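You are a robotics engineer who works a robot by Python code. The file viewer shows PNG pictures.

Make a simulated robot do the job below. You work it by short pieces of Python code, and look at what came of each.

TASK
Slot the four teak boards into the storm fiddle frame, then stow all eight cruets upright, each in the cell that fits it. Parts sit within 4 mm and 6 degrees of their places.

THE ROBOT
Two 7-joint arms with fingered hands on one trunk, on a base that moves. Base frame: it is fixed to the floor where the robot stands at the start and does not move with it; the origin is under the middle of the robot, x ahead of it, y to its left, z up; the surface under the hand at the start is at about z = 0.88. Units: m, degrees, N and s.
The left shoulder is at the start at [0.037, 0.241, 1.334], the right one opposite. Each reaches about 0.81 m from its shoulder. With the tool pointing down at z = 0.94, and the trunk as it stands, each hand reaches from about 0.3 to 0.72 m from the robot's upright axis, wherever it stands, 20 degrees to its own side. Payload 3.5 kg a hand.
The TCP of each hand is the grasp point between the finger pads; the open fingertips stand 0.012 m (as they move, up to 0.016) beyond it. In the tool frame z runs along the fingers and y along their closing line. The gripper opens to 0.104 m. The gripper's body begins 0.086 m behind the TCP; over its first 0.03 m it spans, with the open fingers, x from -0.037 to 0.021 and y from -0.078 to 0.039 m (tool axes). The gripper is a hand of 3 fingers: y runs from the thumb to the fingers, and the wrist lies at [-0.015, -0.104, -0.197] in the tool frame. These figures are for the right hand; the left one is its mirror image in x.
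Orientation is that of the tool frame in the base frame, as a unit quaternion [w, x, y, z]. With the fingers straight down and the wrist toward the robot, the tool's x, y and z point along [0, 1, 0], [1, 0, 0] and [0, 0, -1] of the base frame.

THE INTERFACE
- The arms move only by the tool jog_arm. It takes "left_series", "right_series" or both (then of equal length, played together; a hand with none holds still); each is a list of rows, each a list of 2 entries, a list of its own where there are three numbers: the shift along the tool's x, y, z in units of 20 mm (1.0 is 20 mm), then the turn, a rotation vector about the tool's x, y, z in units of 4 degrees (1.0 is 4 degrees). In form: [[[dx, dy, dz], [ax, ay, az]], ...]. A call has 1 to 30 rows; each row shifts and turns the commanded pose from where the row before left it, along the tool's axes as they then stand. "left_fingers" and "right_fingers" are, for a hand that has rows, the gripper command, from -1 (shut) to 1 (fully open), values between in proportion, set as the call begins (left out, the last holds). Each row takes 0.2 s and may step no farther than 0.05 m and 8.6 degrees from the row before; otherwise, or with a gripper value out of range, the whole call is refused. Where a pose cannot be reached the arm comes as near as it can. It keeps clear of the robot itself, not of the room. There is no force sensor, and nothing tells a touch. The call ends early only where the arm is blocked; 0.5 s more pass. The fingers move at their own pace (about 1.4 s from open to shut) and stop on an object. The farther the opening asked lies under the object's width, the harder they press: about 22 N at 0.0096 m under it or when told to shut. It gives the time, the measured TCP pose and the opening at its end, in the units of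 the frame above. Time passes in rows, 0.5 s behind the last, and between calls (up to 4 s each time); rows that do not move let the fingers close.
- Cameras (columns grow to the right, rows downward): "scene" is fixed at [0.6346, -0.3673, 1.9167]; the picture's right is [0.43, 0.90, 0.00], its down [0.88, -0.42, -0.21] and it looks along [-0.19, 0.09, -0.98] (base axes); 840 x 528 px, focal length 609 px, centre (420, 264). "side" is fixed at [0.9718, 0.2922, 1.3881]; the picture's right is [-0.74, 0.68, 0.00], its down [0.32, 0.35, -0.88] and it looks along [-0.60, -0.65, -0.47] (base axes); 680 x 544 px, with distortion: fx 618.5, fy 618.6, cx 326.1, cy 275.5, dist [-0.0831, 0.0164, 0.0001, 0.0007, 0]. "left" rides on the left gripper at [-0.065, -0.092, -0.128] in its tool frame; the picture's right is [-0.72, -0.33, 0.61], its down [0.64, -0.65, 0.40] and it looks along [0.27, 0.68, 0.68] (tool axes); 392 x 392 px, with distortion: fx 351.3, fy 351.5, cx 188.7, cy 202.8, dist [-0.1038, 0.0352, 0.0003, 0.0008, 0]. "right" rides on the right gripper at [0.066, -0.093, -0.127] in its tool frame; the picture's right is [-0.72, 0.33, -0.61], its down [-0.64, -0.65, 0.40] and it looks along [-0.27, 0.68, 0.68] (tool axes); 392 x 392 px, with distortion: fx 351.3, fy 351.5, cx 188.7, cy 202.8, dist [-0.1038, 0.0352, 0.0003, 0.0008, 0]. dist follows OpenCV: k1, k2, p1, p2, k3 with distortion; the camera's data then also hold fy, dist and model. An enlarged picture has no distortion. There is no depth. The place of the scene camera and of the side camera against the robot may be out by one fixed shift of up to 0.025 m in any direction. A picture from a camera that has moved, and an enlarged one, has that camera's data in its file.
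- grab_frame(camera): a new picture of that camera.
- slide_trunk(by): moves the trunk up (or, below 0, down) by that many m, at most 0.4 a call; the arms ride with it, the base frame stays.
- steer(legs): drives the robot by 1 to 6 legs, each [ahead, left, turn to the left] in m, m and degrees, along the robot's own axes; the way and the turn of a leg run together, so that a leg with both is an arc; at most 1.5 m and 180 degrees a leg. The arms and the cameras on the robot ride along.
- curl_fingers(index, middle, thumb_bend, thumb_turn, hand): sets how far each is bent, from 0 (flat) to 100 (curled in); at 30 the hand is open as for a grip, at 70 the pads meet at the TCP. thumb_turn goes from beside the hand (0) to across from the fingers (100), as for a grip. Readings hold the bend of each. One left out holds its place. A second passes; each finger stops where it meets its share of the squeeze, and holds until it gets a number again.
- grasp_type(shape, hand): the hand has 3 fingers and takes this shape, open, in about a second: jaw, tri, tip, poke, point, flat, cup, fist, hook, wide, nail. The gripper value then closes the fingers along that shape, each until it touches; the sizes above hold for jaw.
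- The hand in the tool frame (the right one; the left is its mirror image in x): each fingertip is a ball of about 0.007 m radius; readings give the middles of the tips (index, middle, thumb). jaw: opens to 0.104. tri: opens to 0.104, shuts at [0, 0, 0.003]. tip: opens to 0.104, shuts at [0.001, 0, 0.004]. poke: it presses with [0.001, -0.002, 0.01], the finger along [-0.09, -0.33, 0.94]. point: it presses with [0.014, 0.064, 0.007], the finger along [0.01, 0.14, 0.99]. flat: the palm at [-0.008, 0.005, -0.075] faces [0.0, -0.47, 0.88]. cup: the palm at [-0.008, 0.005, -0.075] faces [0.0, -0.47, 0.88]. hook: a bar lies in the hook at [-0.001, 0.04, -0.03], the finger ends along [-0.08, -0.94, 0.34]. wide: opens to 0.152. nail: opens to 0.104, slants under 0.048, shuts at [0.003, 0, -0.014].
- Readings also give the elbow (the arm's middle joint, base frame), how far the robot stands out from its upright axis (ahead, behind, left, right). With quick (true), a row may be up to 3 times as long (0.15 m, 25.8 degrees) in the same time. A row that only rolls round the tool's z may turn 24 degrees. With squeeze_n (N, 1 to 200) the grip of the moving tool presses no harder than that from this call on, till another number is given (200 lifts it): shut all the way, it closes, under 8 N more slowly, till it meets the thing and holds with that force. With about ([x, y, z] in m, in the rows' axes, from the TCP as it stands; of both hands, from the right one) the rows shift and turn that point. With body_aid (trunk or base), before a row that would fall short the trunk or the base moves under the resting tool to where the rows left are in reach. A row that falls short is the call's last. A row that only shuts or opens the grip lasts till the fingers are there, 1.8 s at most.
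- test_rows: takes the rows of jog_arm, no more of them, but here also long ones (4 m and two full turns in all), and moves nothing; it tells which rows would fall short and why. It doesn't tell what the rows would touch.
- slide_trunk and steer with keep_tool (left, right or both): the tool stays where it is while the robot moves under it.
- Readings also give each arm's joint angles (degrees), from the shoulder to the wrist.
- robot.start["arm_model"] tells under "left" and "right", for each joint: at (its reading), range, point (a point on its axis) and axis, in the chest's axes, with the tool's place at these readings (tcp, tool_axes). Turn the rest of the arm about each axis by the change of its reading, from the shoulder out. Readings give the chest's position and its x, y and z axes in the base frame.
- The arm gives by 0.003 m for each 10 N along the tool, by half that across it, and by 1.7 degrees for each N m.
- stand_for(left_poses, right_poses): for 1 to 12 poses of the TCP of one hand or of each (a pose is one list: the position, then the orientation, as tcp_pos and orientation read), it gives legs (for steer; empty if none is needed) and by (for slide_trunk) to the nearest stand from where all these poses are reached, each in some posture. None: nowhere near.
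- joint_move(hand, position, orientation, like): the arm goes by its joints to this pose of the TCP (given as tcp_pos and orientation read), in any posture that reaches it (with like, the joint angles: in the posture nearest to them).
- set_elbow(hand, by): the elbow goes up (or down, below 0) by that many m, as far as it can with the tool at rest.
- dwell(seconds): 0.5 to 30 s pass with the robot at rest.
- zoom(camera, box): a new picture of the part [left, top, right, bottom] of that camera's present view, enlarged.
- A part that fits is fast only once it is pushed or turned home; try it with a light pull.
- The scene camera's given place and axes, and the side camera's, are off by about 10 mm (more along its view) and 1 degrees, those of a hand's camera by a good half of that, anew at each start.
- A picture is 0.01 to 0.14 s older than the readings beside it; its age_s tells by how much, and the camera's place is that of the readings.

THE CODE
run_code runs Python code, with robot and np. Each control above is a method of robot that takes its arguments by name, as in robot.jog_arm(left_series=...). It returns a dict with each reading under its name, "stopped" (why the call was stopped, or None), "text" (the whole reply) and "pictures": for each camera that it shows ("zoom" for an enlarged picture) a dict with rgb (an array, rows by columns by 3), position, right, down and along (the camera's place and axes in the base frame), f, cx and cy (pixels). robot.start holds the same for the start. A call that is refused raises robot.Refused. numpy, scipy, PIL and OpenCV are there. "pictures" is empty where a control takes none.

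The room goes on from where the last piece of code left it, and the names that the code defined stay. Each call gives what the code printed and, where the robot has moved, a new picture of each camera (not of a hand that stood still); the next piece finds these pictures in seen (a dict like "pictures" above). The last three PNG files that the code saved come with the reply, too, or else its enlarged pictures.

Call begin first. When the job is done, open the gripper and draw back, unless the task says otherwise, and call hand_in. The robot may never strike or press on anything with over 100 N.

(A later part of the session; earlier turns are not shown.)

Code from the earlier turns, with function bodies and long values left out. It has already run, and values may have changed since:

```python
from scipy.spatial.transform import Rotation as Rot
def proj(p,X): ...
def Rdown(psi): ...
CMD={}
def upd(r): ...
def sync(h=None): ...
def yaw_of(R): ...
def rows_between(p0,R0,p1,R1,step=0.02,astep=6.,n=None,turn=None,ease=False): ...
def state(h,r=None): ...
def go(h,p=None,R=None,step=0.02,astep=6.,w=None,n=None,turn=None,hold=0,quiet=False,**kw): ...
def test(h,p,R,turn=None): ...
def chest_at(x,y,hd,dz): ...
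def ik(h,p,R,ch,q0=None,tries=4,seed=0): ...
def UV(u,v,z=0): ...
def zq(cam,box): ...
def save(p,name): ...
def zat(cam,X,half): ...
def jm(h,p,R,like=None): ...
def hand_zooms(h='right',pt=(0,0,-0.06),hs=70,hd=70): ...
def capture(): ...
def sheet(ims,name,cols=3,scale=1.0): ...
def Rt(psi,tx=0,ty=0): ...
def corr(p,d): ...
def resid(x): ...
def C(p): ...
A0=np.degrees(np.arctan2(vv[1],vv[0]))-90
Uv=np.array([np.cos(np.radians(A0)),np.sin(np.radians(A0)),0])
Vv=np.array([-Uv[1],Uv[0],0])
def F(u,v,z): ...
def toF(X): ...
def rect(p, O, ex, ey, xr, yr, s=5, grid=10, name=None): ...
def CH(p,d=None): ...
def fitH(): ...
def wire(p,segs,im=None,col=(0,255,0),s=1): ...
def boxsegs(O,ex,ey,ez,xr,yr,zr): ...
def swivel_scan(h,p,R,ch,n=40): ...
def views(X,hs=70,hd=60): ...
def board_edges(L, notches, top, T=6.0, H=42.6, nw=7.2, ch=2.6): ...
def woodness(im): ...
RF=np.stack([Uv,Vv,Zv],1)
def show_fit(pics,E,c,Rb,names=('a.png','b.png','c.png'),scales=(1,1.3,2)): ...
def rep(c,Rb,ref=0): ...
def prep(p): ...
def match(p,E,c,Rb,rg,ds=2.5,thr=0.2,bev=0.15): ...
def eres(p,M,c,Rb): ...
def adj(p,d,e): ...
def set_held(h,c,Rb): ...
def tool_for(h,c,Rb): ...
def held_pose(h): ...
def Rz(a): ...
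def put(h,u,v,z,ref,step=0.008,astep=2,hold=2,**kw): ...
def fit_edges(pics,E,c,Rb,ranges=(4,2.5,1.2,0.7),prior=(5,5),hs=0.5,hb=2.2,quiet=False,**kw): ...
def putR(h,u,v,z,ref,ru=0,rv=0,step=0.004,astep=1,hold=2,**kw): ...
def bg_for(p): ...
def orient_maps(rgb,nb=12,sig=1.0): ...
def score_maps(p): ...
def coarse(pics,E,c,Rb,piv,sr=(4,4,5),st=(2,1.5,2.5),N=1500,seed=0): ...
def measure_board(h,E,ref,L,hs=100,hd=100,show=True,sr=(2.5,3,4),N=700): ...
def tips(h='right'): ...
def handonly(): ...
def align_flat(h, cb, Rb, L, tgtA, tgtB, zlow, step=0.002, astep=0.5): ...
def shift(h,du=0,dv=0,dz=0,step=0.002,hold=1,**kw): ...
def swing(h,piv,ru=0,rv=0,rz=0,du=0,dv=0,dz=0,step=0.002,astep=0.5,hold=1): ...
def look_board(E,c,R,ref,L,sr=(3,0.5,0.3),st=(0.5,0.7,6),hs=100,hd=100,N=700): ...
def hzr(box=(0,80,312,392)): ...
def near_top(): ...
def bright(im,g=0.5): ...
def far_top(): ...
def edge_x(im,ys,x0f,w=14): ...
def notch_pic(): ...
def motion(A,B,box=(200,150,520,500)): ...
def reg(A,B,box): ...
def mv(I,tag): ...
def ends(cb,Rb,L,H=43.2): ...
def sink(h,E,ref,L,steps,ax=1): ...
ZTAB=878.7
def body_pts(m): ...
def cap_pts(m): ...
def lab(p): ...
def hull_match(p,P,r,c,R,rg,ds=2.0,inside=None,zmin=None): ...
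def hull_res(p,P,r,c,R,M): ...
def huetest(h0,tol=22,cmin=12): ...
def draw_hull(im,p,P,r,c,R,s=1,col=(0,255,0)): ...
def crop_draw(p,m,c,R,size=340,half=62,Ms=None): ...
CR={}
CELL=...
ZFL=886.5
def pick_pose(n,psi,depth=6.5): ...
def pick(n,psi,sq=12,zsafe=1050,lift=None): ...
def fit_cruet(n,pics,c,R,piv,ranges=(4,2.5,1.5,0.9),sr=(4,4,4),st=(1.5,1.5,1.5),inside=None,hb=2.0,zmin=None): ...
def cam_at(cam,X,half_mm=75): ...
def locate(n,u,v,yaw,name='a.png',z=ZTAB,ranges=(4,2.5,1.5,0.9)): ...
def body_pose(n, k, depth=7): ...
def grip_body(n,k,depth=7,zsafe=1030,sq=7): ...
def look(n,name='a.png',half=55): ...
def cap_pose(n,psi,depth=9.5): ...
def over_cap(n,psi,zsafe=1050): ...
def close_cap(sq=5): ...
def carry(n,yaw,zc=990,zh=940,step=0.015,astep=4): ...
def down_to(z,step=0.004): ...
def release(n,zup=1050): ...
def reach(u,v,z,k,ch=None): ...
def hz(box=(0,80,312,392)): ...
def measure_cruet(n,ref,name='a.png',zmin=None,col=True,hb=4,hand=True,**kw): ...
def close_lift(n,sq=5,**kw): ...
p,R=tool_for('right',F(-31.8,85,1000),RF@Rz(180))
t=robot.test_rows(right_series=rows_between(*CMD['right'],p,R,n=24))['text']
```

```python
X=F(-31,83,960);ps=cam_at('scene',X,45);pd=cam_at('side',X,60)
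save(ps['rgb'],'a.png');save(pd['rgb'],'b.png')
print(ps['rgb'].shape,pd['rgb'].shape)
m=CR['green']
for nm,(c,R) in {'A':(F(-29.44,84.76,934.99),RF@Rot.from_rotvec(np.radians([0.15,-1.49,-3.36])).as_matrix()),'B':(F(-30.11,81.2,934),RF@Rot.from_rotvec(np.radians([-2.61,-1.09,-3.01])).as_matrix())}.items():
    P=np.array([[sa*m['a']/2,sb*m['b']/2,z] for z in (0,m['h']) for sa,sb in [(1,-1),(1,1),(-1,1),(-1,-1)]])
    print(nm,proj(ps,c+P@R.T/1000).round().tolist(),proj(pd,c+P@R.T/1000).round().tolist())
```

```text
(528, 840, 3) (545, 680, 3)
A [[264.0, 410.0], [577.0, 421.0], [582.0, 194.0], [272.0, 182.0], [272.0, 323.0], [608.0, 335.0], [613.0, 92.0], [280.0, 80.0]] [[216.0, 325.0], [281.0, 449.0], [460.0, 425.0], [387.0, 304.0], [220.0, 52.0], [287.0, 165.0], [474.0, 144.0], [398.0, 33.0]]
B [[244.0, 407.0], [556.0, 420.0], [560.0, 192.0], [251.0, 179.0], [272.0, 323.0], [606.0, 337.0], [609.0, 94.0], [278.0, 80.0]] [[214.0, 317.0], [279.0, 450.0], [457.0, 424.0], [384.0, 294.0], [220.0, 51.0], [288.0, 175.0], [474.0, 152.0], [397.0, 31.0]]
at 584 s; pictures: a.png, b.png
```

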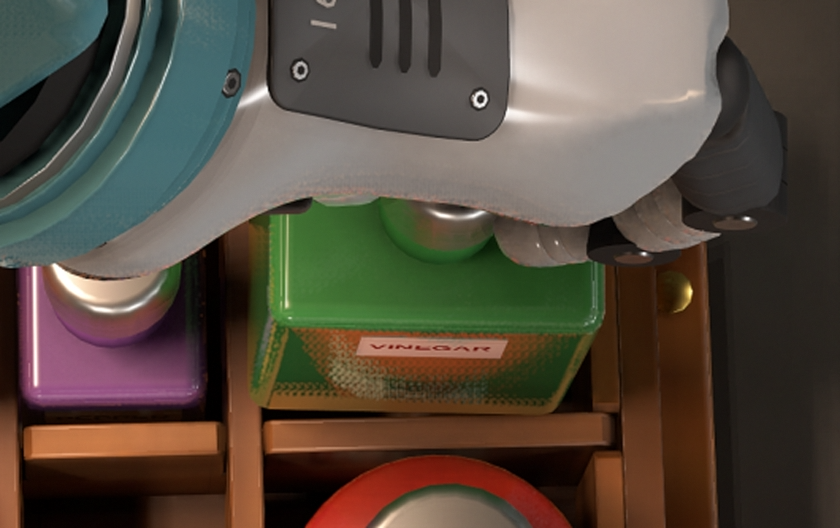

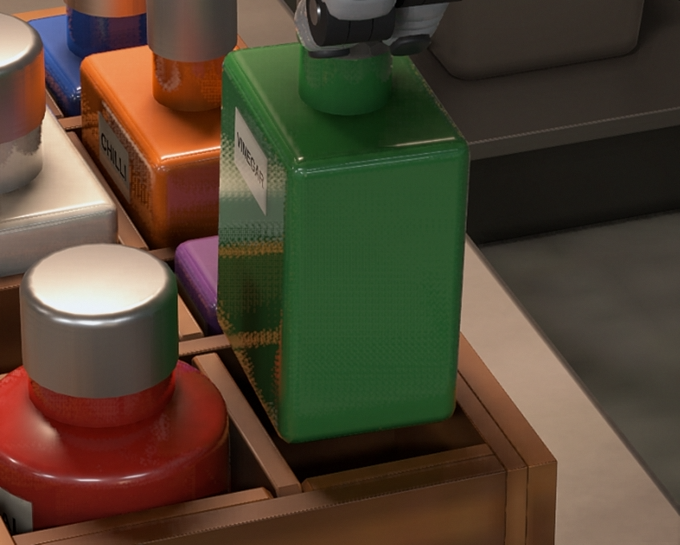

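```python
set_held('right',F(-30.4,81.4,934),RF@Rot.from_rotvec(np.radians([-2.5,-0.9,0])).as_matrix()@Rz(177.7))
putR('right',-31.8,85,934,180,ru=-0.6,hold=4);tips()
cc,RR,e=measure_cruet('green',180,col=True)
X=F(-31,83,960);ps=cam_at('scene',X,45);save(ps['rgb'],'b.png')
P=np.array([[sa*m['a']/2,sb*m['b']/2,z] for z in (0,m['h']) for sa,sb in [(1,-1),(1,1)]])
print('ideal',proj(ps,F(-31.8,85,934)+P@RF.T/1000).round().tolist())
```

```text
right t 586.0 pos [ 0.4742 -0.2565  1.036 ] yaw 68.68 tilt [ 3.58 -2.07] err mm [-0.4  1.5  1.5] w 0.0155 J [82.5, 58.4, -96.3, 97.6, 123.1, -58.4, -75.0] stopped None
   tips [[0.0068, 0.014, 0.004], [-0.0109, 0.0142, 0.0032], [-0.0007, -0.0166, 0.0027]] 0.0155 [64.0, 65.0, 64.0, 100.0]
fit [(24, 26), (107, 122), (49, 66)] dx [ 0.5  0.3 -0.3  0.4 -0.3  1.2] hs [ 0.2 -0.4 -0.5]
centre [-30.8   86.11 933.75] rot about u,v,z [-0.16 -0.31  1.2 ]
ideal [[272.0, 407.0], [584.0, 401.0], [281.0, 331.0], [617.0, 324.0]]
at 586 s; pictures: scene, side, a.png, b.png
```

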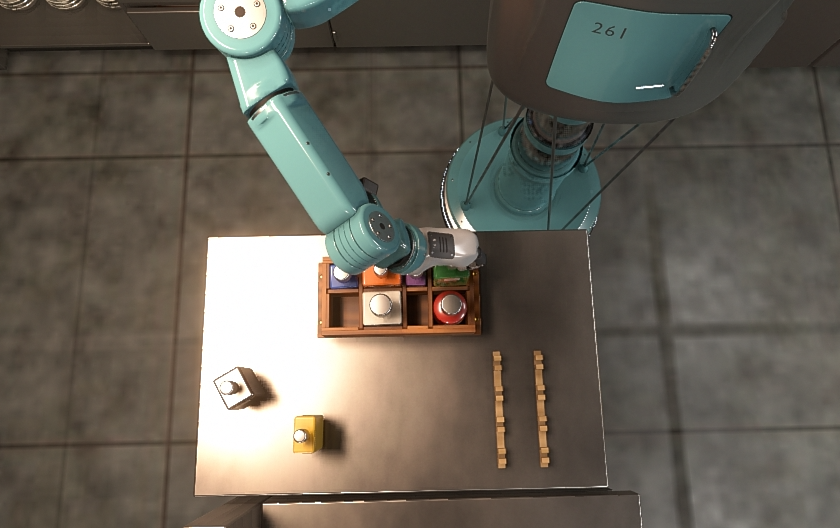

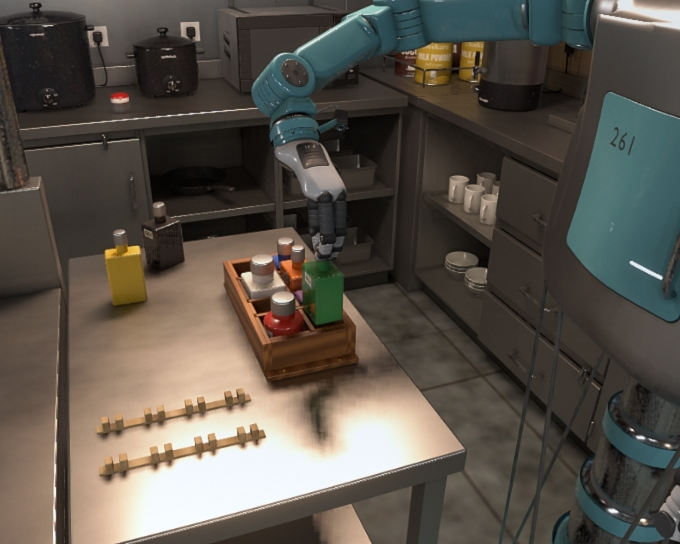

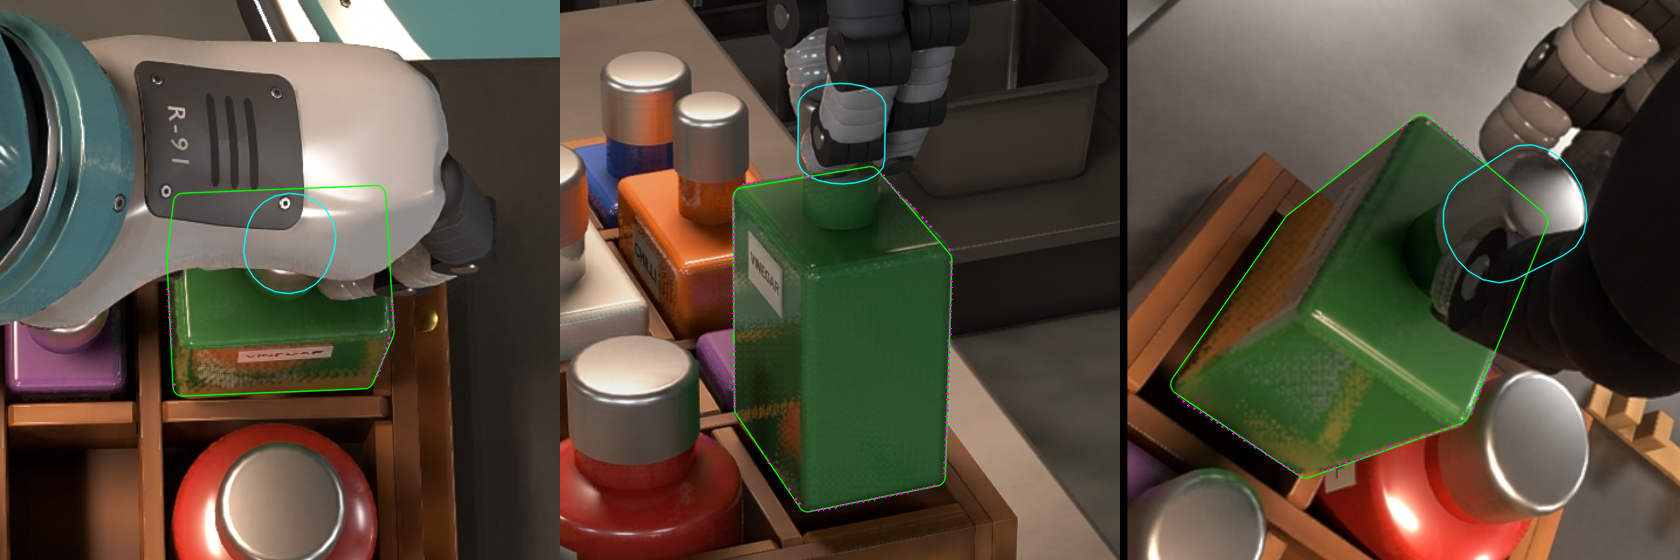

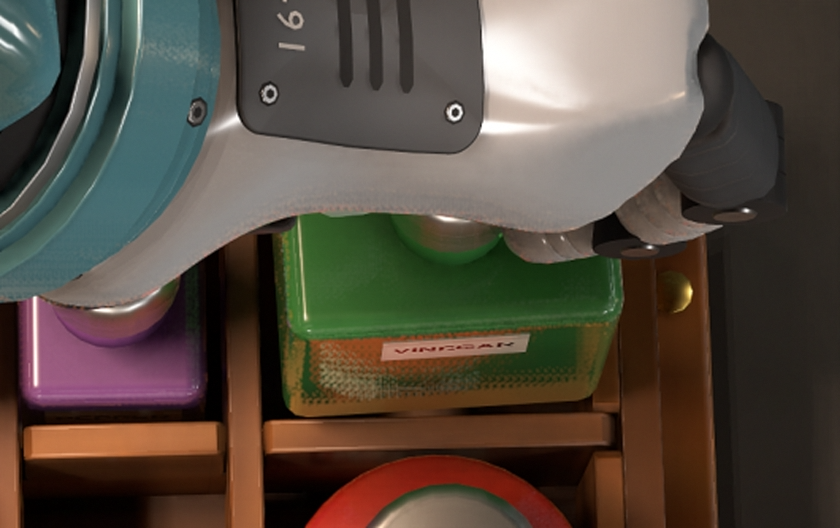

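```python
putR('right',-31.6,85.1,932,180,hold=1,quiet=True)
down_to(925,step=0.0015)
look('green',half=62)
X=F(-31,83,960);ps=cam_at('scene',X,45);save(ps['rgb'],'b.png')
print('ideal',proj(ps,F(-31.8,85,925)+P@RF.T/1000).round().tolist())
```

```text
tips [[0.0068, 0.014, 0.004], [-0.0109, 0.0142, 0.0032], [-0.0007, -0.0166, 0.0027]] 0.0134 [64.0, 64.0, 64.0, 100.0]
right t 588.2 pos [ 0.4735 -0.2571  1.0279] yaw 67.74 tilt [ 3.69 -1.43] err mm [-0.3  2.   2.1] w 0.0134 J [81.9, 58.1, -97.5, 96.7, 123.4, -57.0, -75.5] stopped None
ideal [[270.0, 416.0], [580.0, 410.0], [280.0, 342.0], [612.0, 335.0]]
at 588 s; pictures: scene, right, side, a.png, b.png
```

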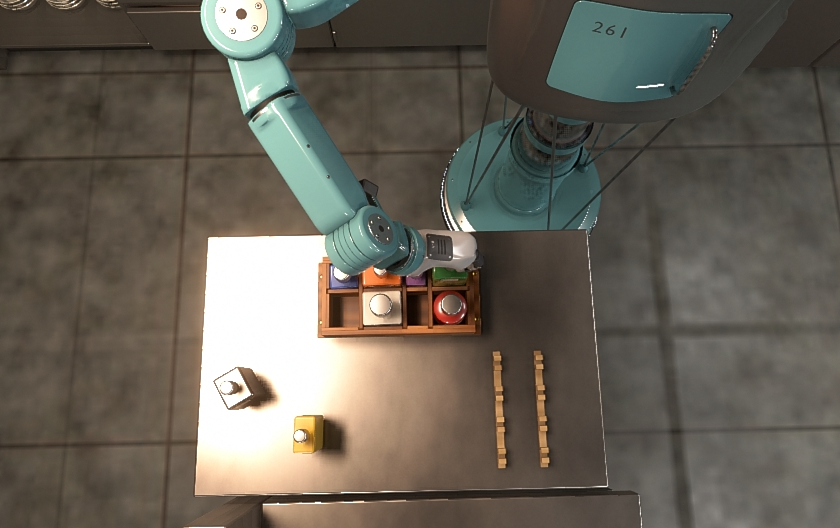

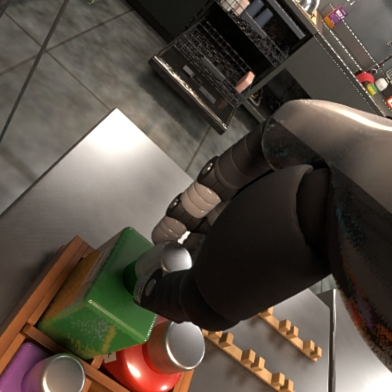

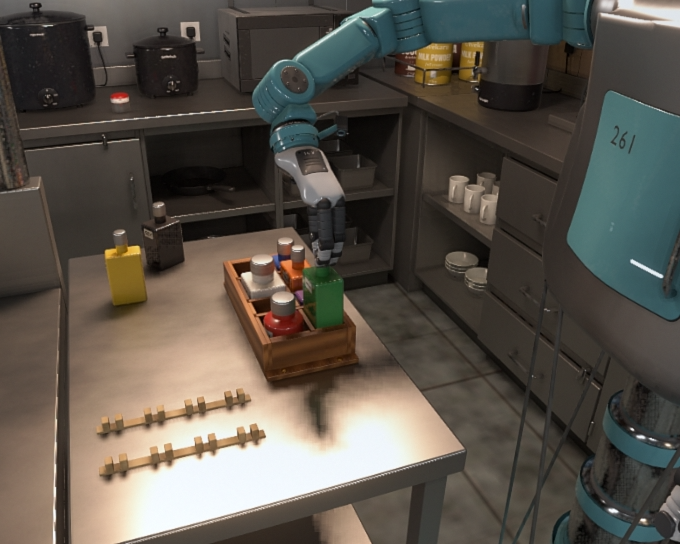

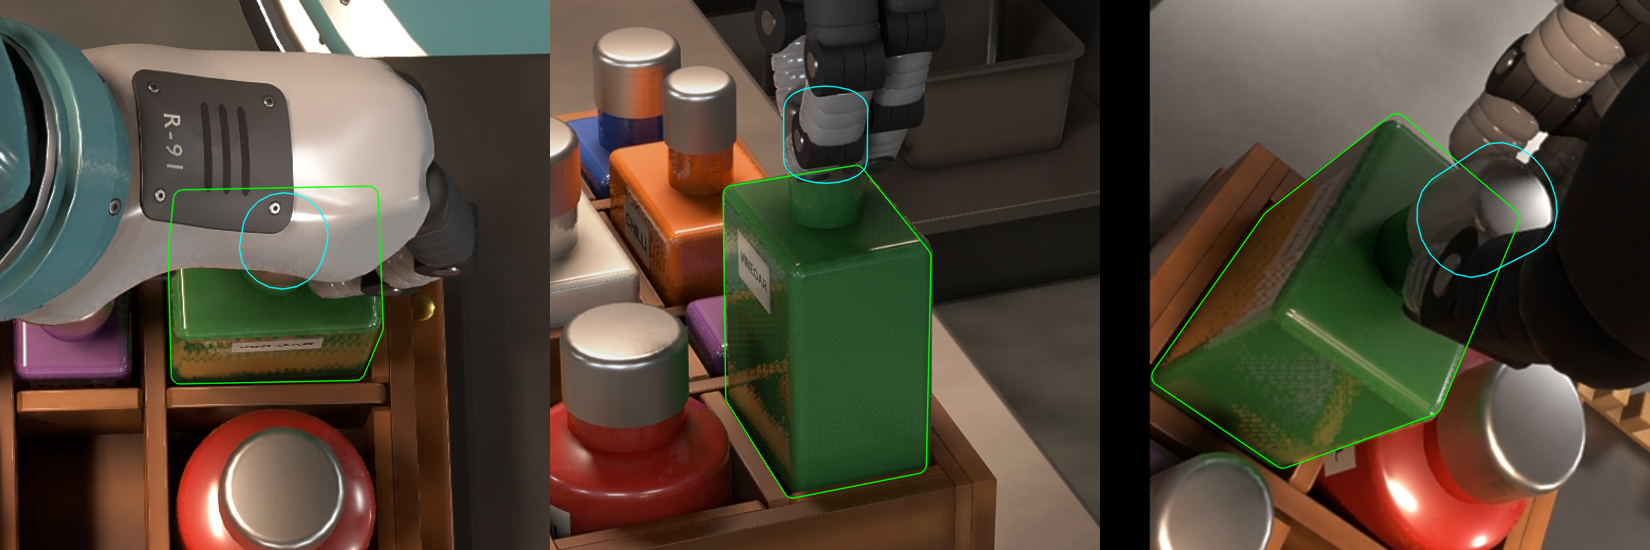

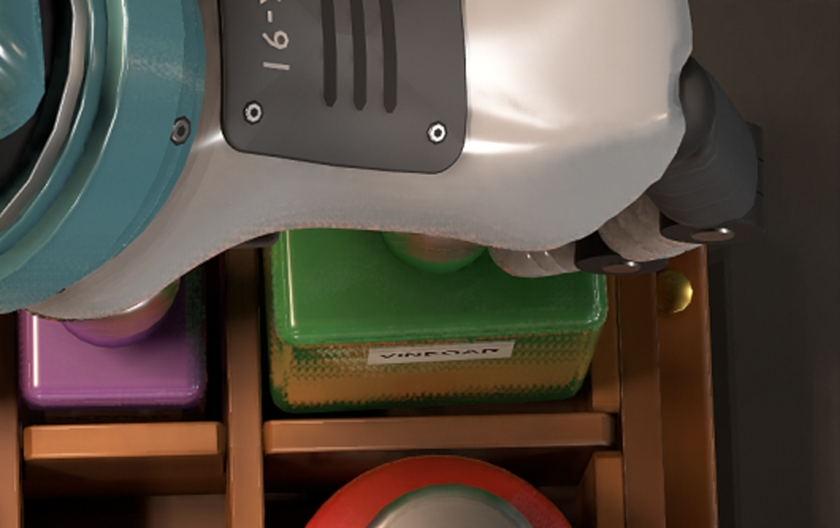

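```python
down_to(913,step=0.0025)
look('green',half=62)
```

```text
tips [[0.0068, 0.014, 0.004], [-0.0109, 0.0142, 0.0032], [0.0001, -0.0159, 0.0032]] 0.0134 [64.0, 64.0, 64.0, 100.0]
right t 589.7 pos [ 0.4732 -0.2586  1.0154] yaw 67.74 tilt [ 3.69 -1.43] err mm [-0.6  0.5  1.6] w 0.0134 J [80.4, 57.5, -97.5, 95.6, 123.2, -56.3, -76.7] stopped None
at 590 s; pictures: scene, right, side, a.png
```

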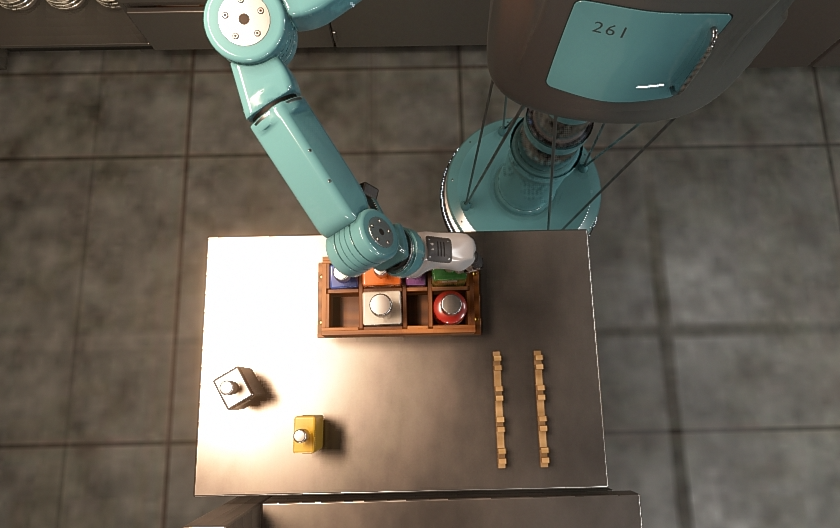

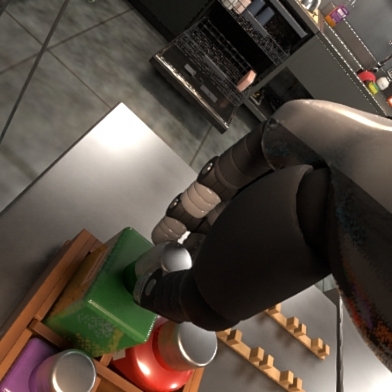

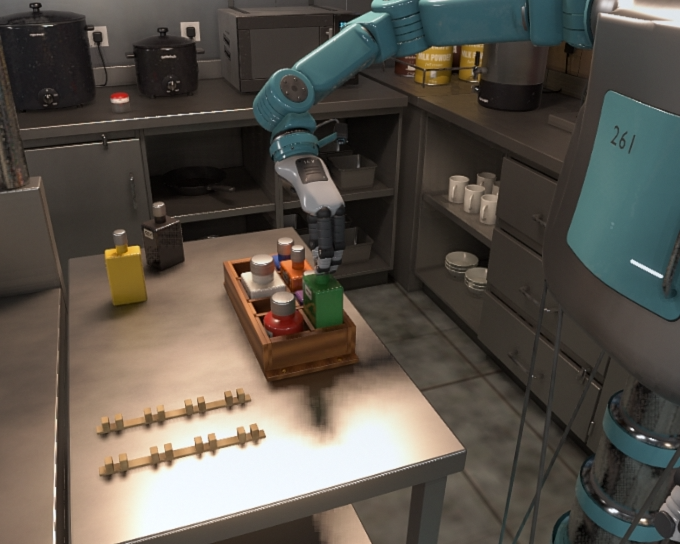

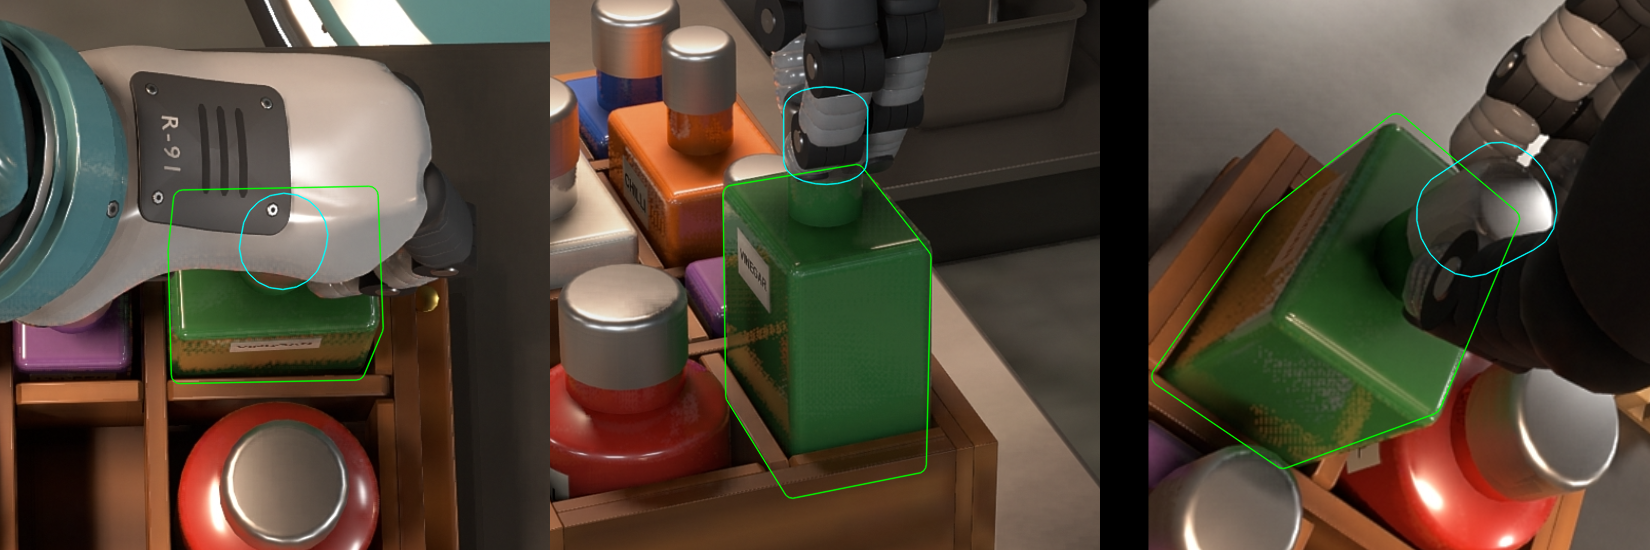

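```python
shift('right',dv=0.5,hold=0)
down_to(ZFL+0.0)
look('green',half=62)
```

```text
tips [[0.0056, 0.0143, 0.0027], [-0.0111, 0.0133, 0.0039], [0.0001, -0.0173, 0.0032]] 0.0156 [65.0, 65.0, 63.0, 100.0]
right t 592.1 pos [ 0.4734 -0.2581  0.9882] yaw 67.74 tilt [ 3.69 -1.43] err mm [-0.6  0.5  0.9] w 0.0156 J [76.8, 56.1, -97.4, 93.2, 122.7, -54.4, -79.3] stopped None
at 592 s; pictures: scene, right, side, a.png
```

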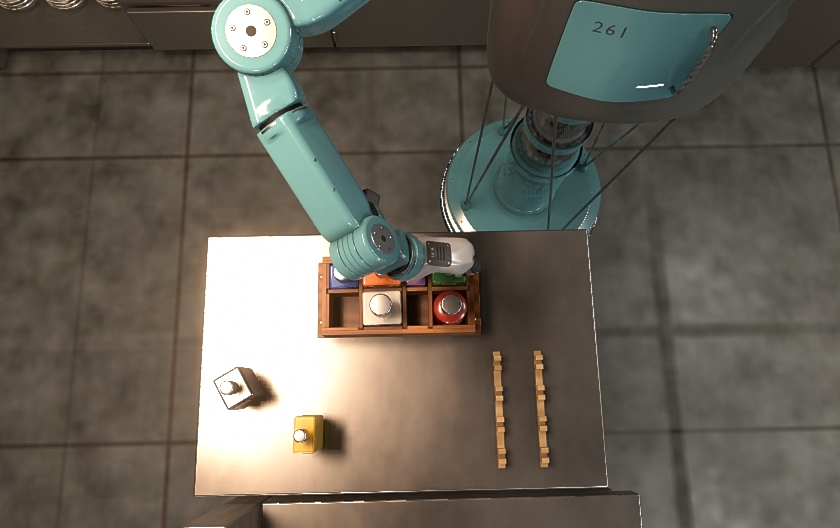

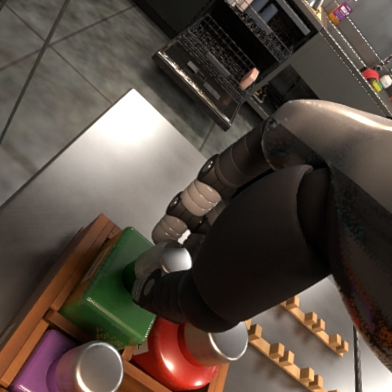

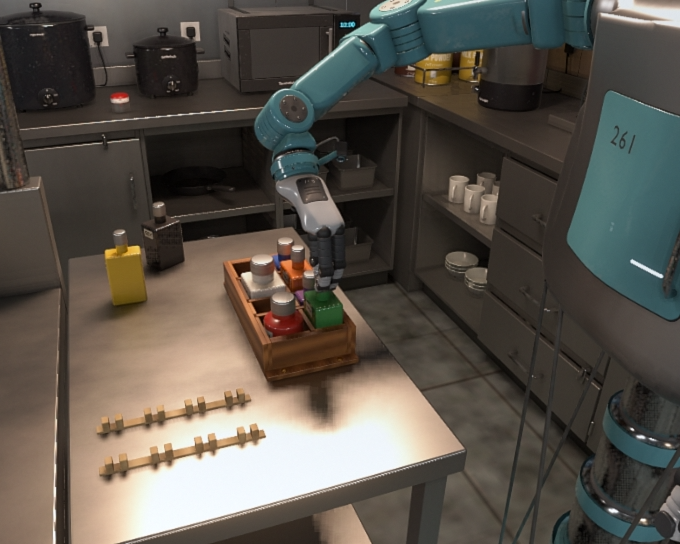

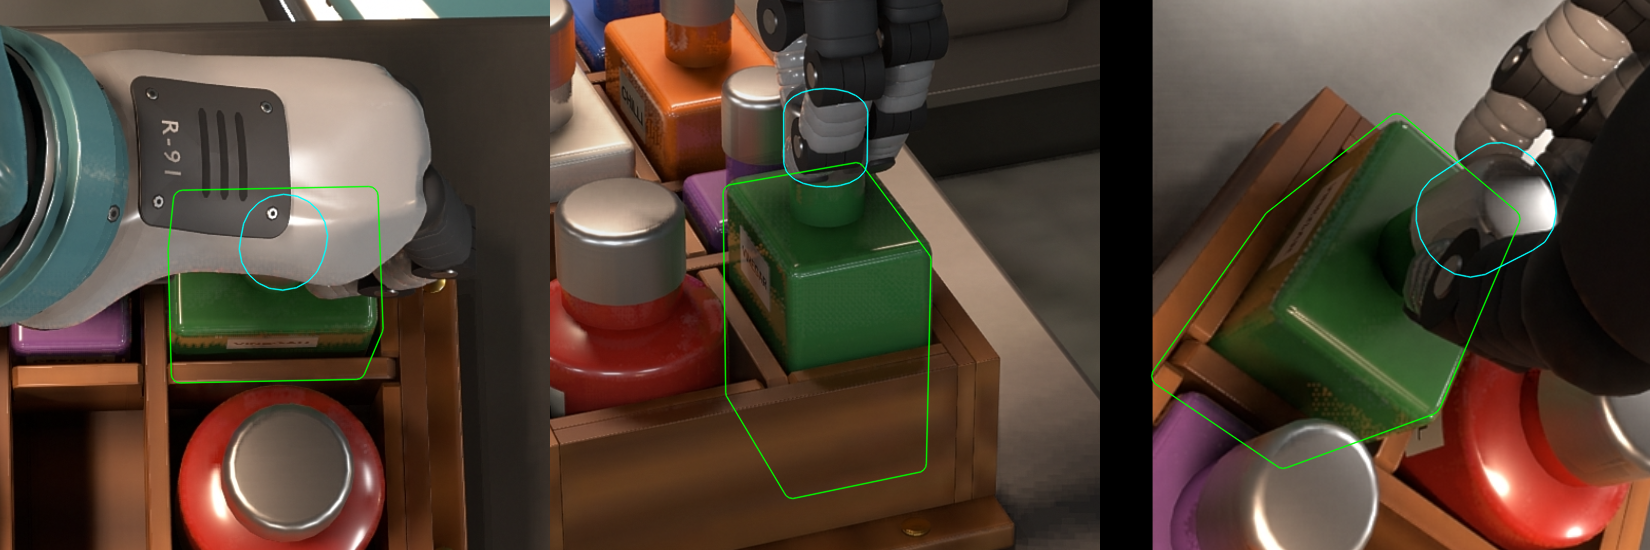

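```python
release('green',1060)
go('right',F(60,-60,1080),A0+30,step=0.025)
ks=[-45,-20,0,20,45,70,90,110]
for U,V,hd in [(0.155,0.13,-25),(0.16,0.10,-20),(0.16,0.10,-30),(0.16,0.06,-23)]:
    xy=U*Uv[:2]+V*Vv[:2];ch=chest_at(*xy,hd,0);print(U,V,hd,xy.round(3),ks)
    for n in ['soy','yellow']:
        m=CR[n];u,v,_=CELL[n]
        print(' ',n,[min(reach(m['u'],m['v'],ZTAB+m['H']-6,k,ch),reach(m['u'],m['v'],1000+m['H'],k,ch)) for k in ks],[min(reach(u,v,ZFL+m['H']-6,k,ch),reach(u,v,1000+m['H'],k,ch)) for k in ks])
```

```text
tips [[0.0062, 0.025, 0.0036], [-0.011, 0.0243, 0.0031], [0.0001, -0.0267, 0.0025]] 0.0363 [56.0, 56.0, 56.0, 100.0]
right t 597.3 pos [ 0.4742 -0.2572  1.0608] yaw 67.74 tilt [ 3.67 -1.54] err mm [0.2 1.4 0.8] w 0.0363 J [85.0, 59.5, -95.4, 99.1, 123.5, -60.3, -71.8] stopped None
right t 600.0 pos [ 0.5047 -0.4255  1.0801] yaw 7.06 tilt [ 0.11 -0.4 ] err mm [0.  1.  0.1] w 0.0363 J [96.7, 66.4, -106.0, 90.7, 103.5, -41.5, -19.5] stopped None
0.155 0.13 -25 [0.193 0.059] [-45, -20, 0, 20, 45, 70, 90, 110]
  soy [35, 35, 39, 29, -28, -62, -86, -104] [22, 20, 23, 29, 38, 36, 35, 27]
  yellow [35, 37, 36, 23, -29, -64, -91, -113] [18, 17, 17, 20, 29, 40, 40, 35]
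0.16 0.1 -20 [0.186 0.03 ] [-45, -20, 0, 20, 45, 70, 90, 110]
  soy [35, 35, 37, 38, 16, -33, -57, -75] [16, 13, 15, 20, 31, 39, 35, 32]
  yellow [35, 35, 36, 44, -2, -37, -64, -86] [19, 12, 11, 13, 21, 32, 42, 37]
0.16 0.1 -30 [0.186 0.03 ] [-45, -20, 0, 20, 45, 70, 90, 110]
  soy [35, 36, 40, 34, -23, -58, -83, -102] [24, 22, 24, 29, 39, 39, 35, 28]
  yellow [33, 35, 40, 14, -31, -66, -93, -116] [27, 22, 21, 23, 31, 43, 45, 35]
0.16 0.06 -23 [ 0.171 -0.007] [-45, -20, 0, 20, 45, 70, 90, 110]
  soy [34, 35, 36, 43, 35, -23, -48, -67] [18, 14, 15, 20, 29, 40, 36, 34]
  yellow [35, 35, 37, 44, 16, -34, -61, -85] [21, 17, 15, 16, 23, 34, 44, 39]
at 600 s; pictures: scene, right, side
```

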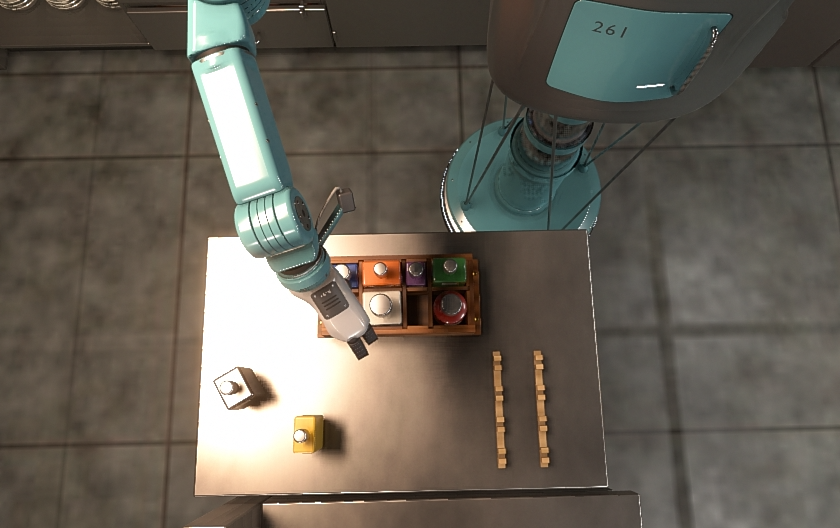

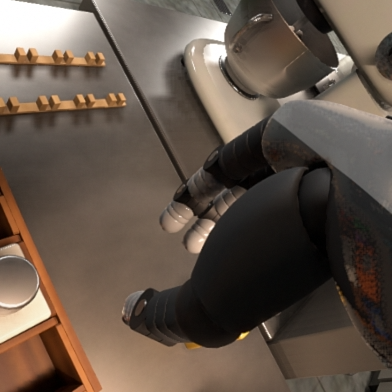

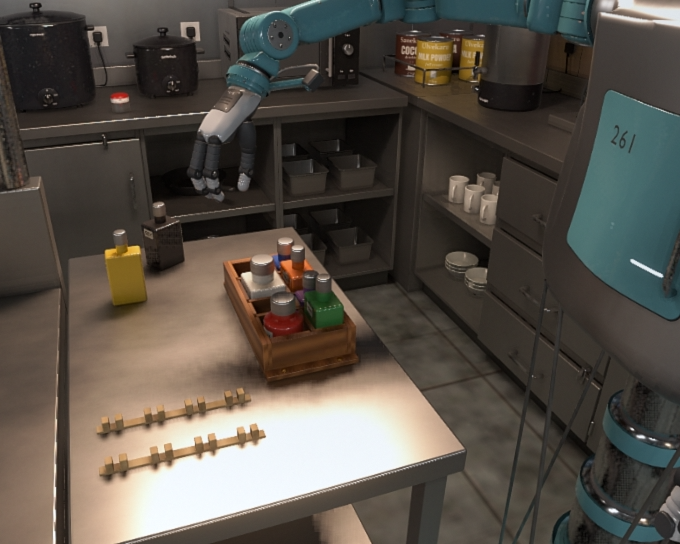

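```python
r=upd(robot.steer(legs=[[0.012,-0.099,0]],keep_tool='right'));print(r['stopped'],r['robot x, y, heading']);sync();state('right');state('left')
for n,k in [('soy',15),('yellow',0)]:
    p,R=cap_pose(n,k);test('right',p,R)
for n in ['soy','yellow']:
    m=CR[n];locate(n,m['u'],m['v'],m['yaw'],name=n+'.png')
```

```text
None [0.181, 0.0441, -30.2]
right t 602.7 pos [ 0.5031 -0.4264  1.0813] yaw 6.97 tilt [ 0.18 -0.31] err mm [0. 0. 0.] w 0.0363 J [97.5, 59.6, -107.1, 102.8, 83.9, -39.7, 9.1] stopped None
left t 602.7 pos [0.6997 0.2074 1.2198] yaw -30.10 tilt [-0.16  0.04] err mm [0. 0. 0.] w 0.1037 J [53.7, 104.4, -38.2, 131.5, 85.0, -63.1, 36.1] stopped None
every row is in reach
right fingertips at the last pose, as now bent (base frame): [[0.536, -0.639, 0.982], [0.534, -0.656, 0.982], [0.484, -0.638, 0.983]]
every row is in reach
right fingertips at the last pose, as now bent (base frame): [[0.647, -0.571, 0.989], [0.641, -0.586, 0.989], [0.597, -0.556, 0.99]]
fit [(102, 116), (101, 150)] dx [ 0.1  0.2 -0.   0.2  0.1 -0.1] hs [0. 0. 0.]
centre [ 148.43 -258.04  878.68] rot about u,v,z [ 0.22  0.07 -0.14]
fit [(121, 124), (148, 161)] dx [-0.  -0.  -1.   0.1  0.  -0. ] hs [0. 0. 0.]
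centre [ 220.78 -145.24  877.71] rot about u,v,z [ 0.12  0.   -0.  ]
at 603 s; pictures: scene, left, side, soy.png, yellow.png
```

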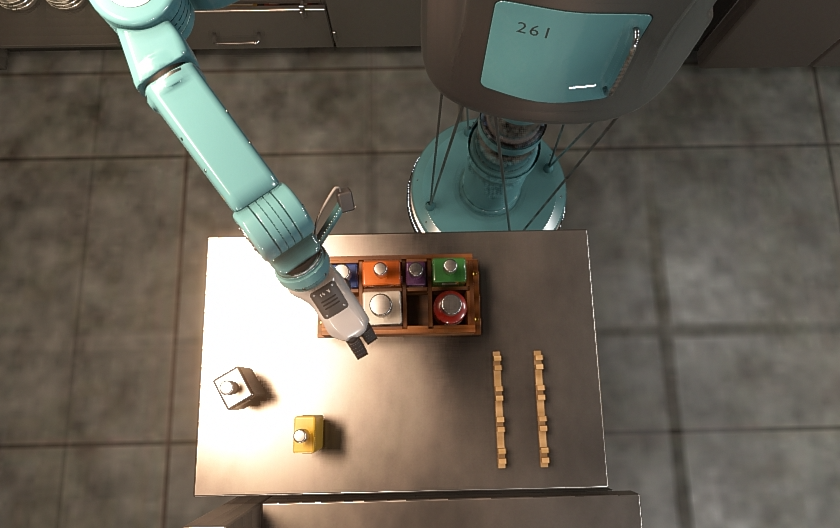

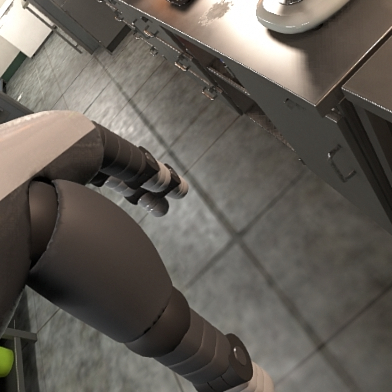

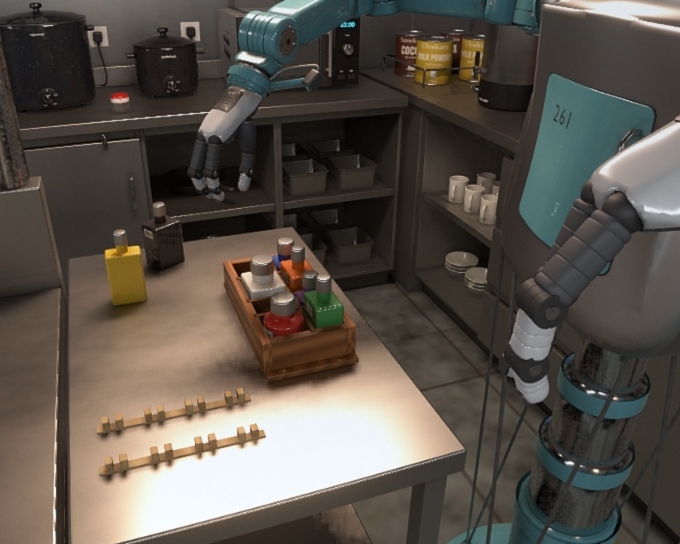

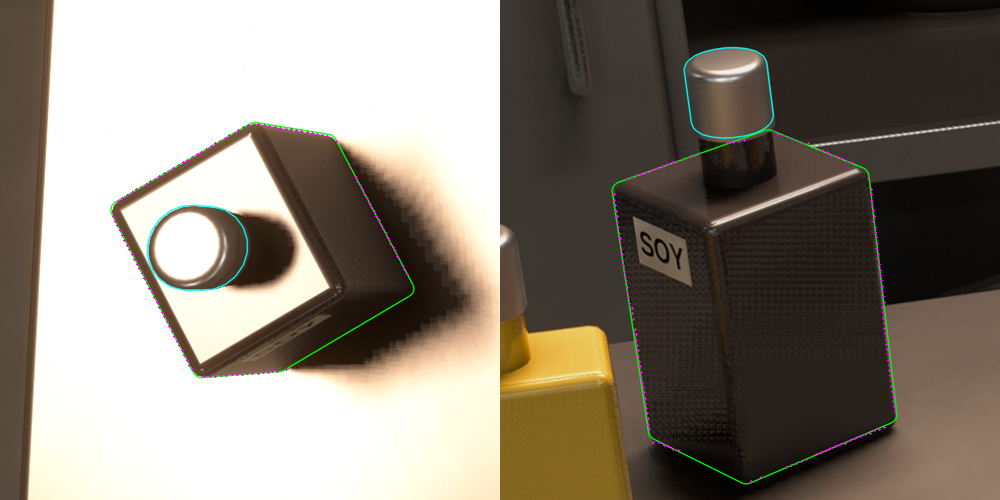

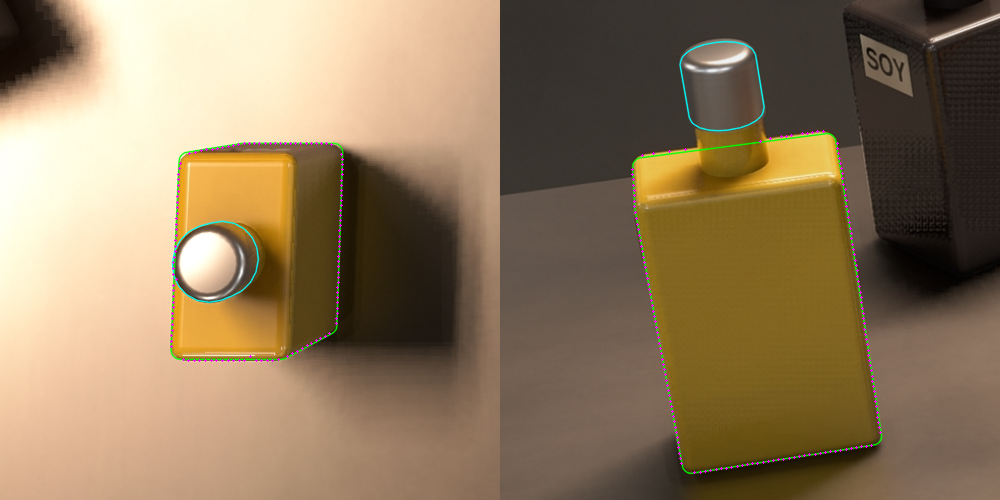

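```python
def cap_pose(n,psi,depth=8.5):
    m=CR[n];R=Rdown(A0+psi);rr=m['d']/2+6;oy=(rr-np.sqrt(rr**2-8.2**2))/2
    return F(m['u'],m['v'],ZTAB+m['H']-depth+3.3)-R@np.array([-2.2,-oy,0])/1000,R
over_cap('soy',20,zsafe=1060)
state('right')
look('soy',half=65)
```

```text
err above [-0.9  0.3  0. ] 0.0375
   tips [[0.0057, 0.02, 0.0037], [-0.0112, 0.0204, 0.0041], [-0.0001, -0.0205, 0.0029]] 0.0281 [60.0, 60.0, 59.0, 100.0]
right t 608.5 pos [ 0.5099 -0.6424  0.986 ] yaw -3.08 tilt [-0.16  0.  ] err mm [ 0. -1. -1.] w 0.0281 J [75.5, 39.6, -88.5, 28.9, 122.0, -47.3, -53.6] stopped None
at 609 s; pictures: scene, right, side, a.png
```

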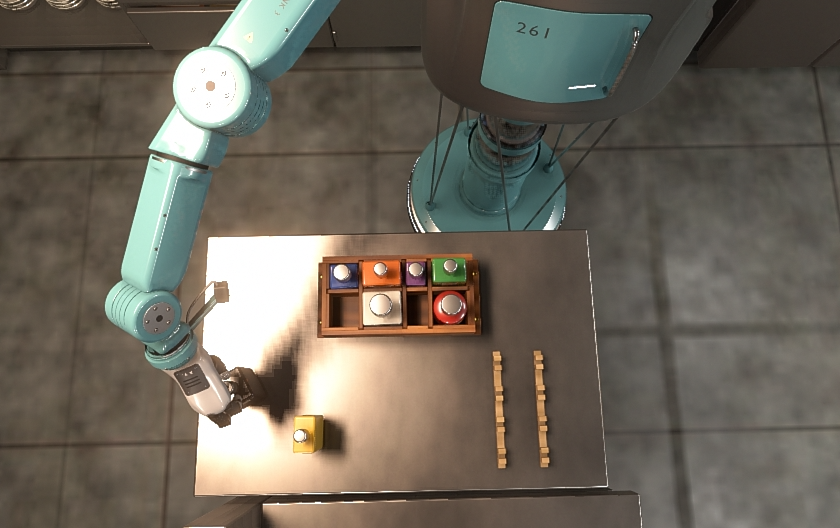

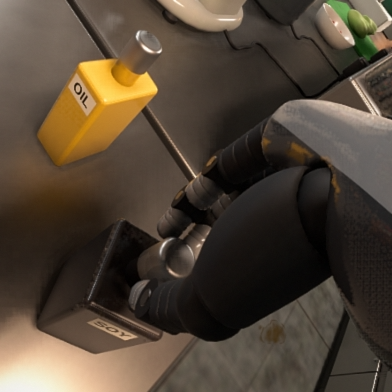

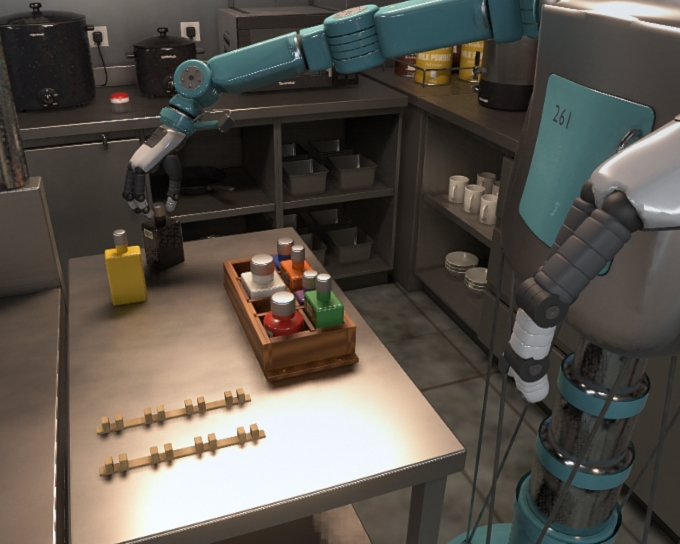

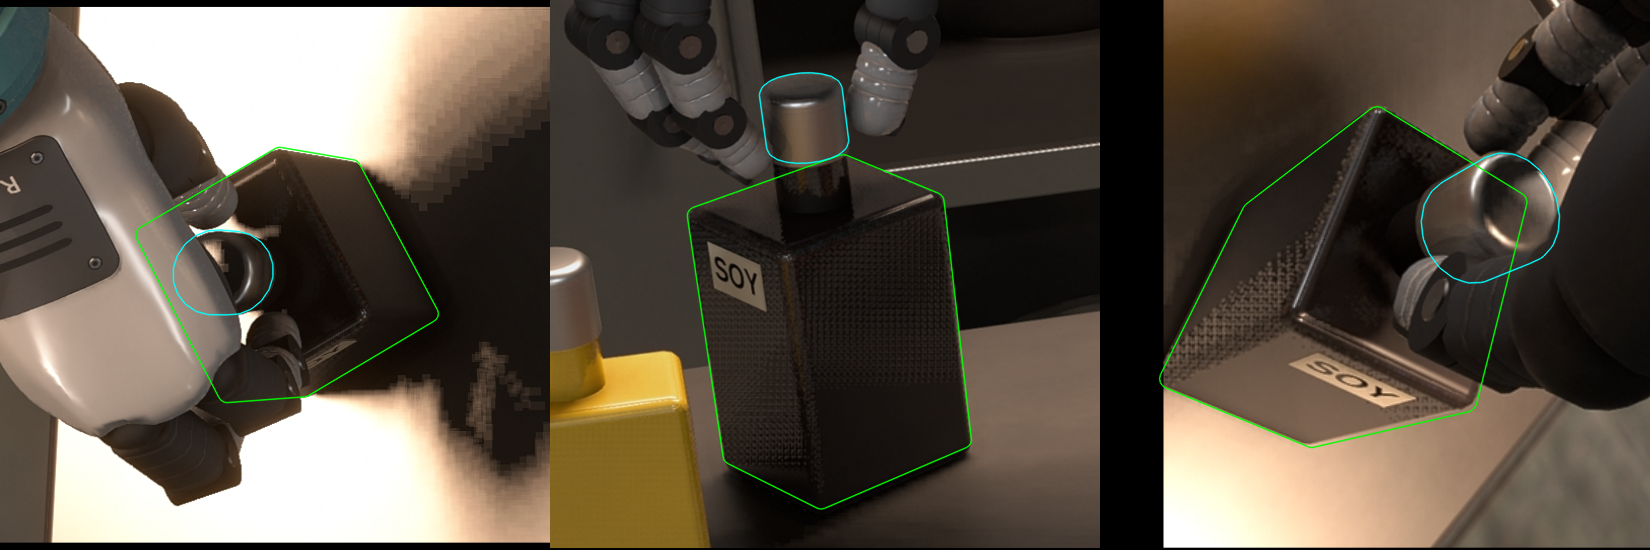

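```python
r=close_lift('soy',6)
```

```text
tips [[0.0064, 0.0148, 0.0046], [-0.0112, 0.0127, 0.0046], [-0.0005, -0.0174, 0.0033]] 0.0157 [64.0, 66.0, 63.0, 100.0]
   tips [[0.0062, 0.0142, 0.003], [-0.0112, 0.0127, 0.0046], [0.0001, -0.0168, 0.0029]] 0.0152 [65.0, 66.0, 63.0, 100.0]
   tips [[0.0062, 0.0142, 0.003], [-0.0111, 0.0117, 0.0044], [0.0013, -0.0163, 0.004]] 0.0151 [65.0, 66.0, 63.0, 100.0]
fit [(49, 68), (118, 136), (99, 121)] dx [ 0.3 -0.3 -3.1  1.2  1.7 -3.5] hs [0.4 0.7 1.7]
centre [ 145.36 -256.23  890.64] rot about u,v,z [ 1.18  1.69 -3.54]
at 613 s; pictures: scene, right, side, a.png
```

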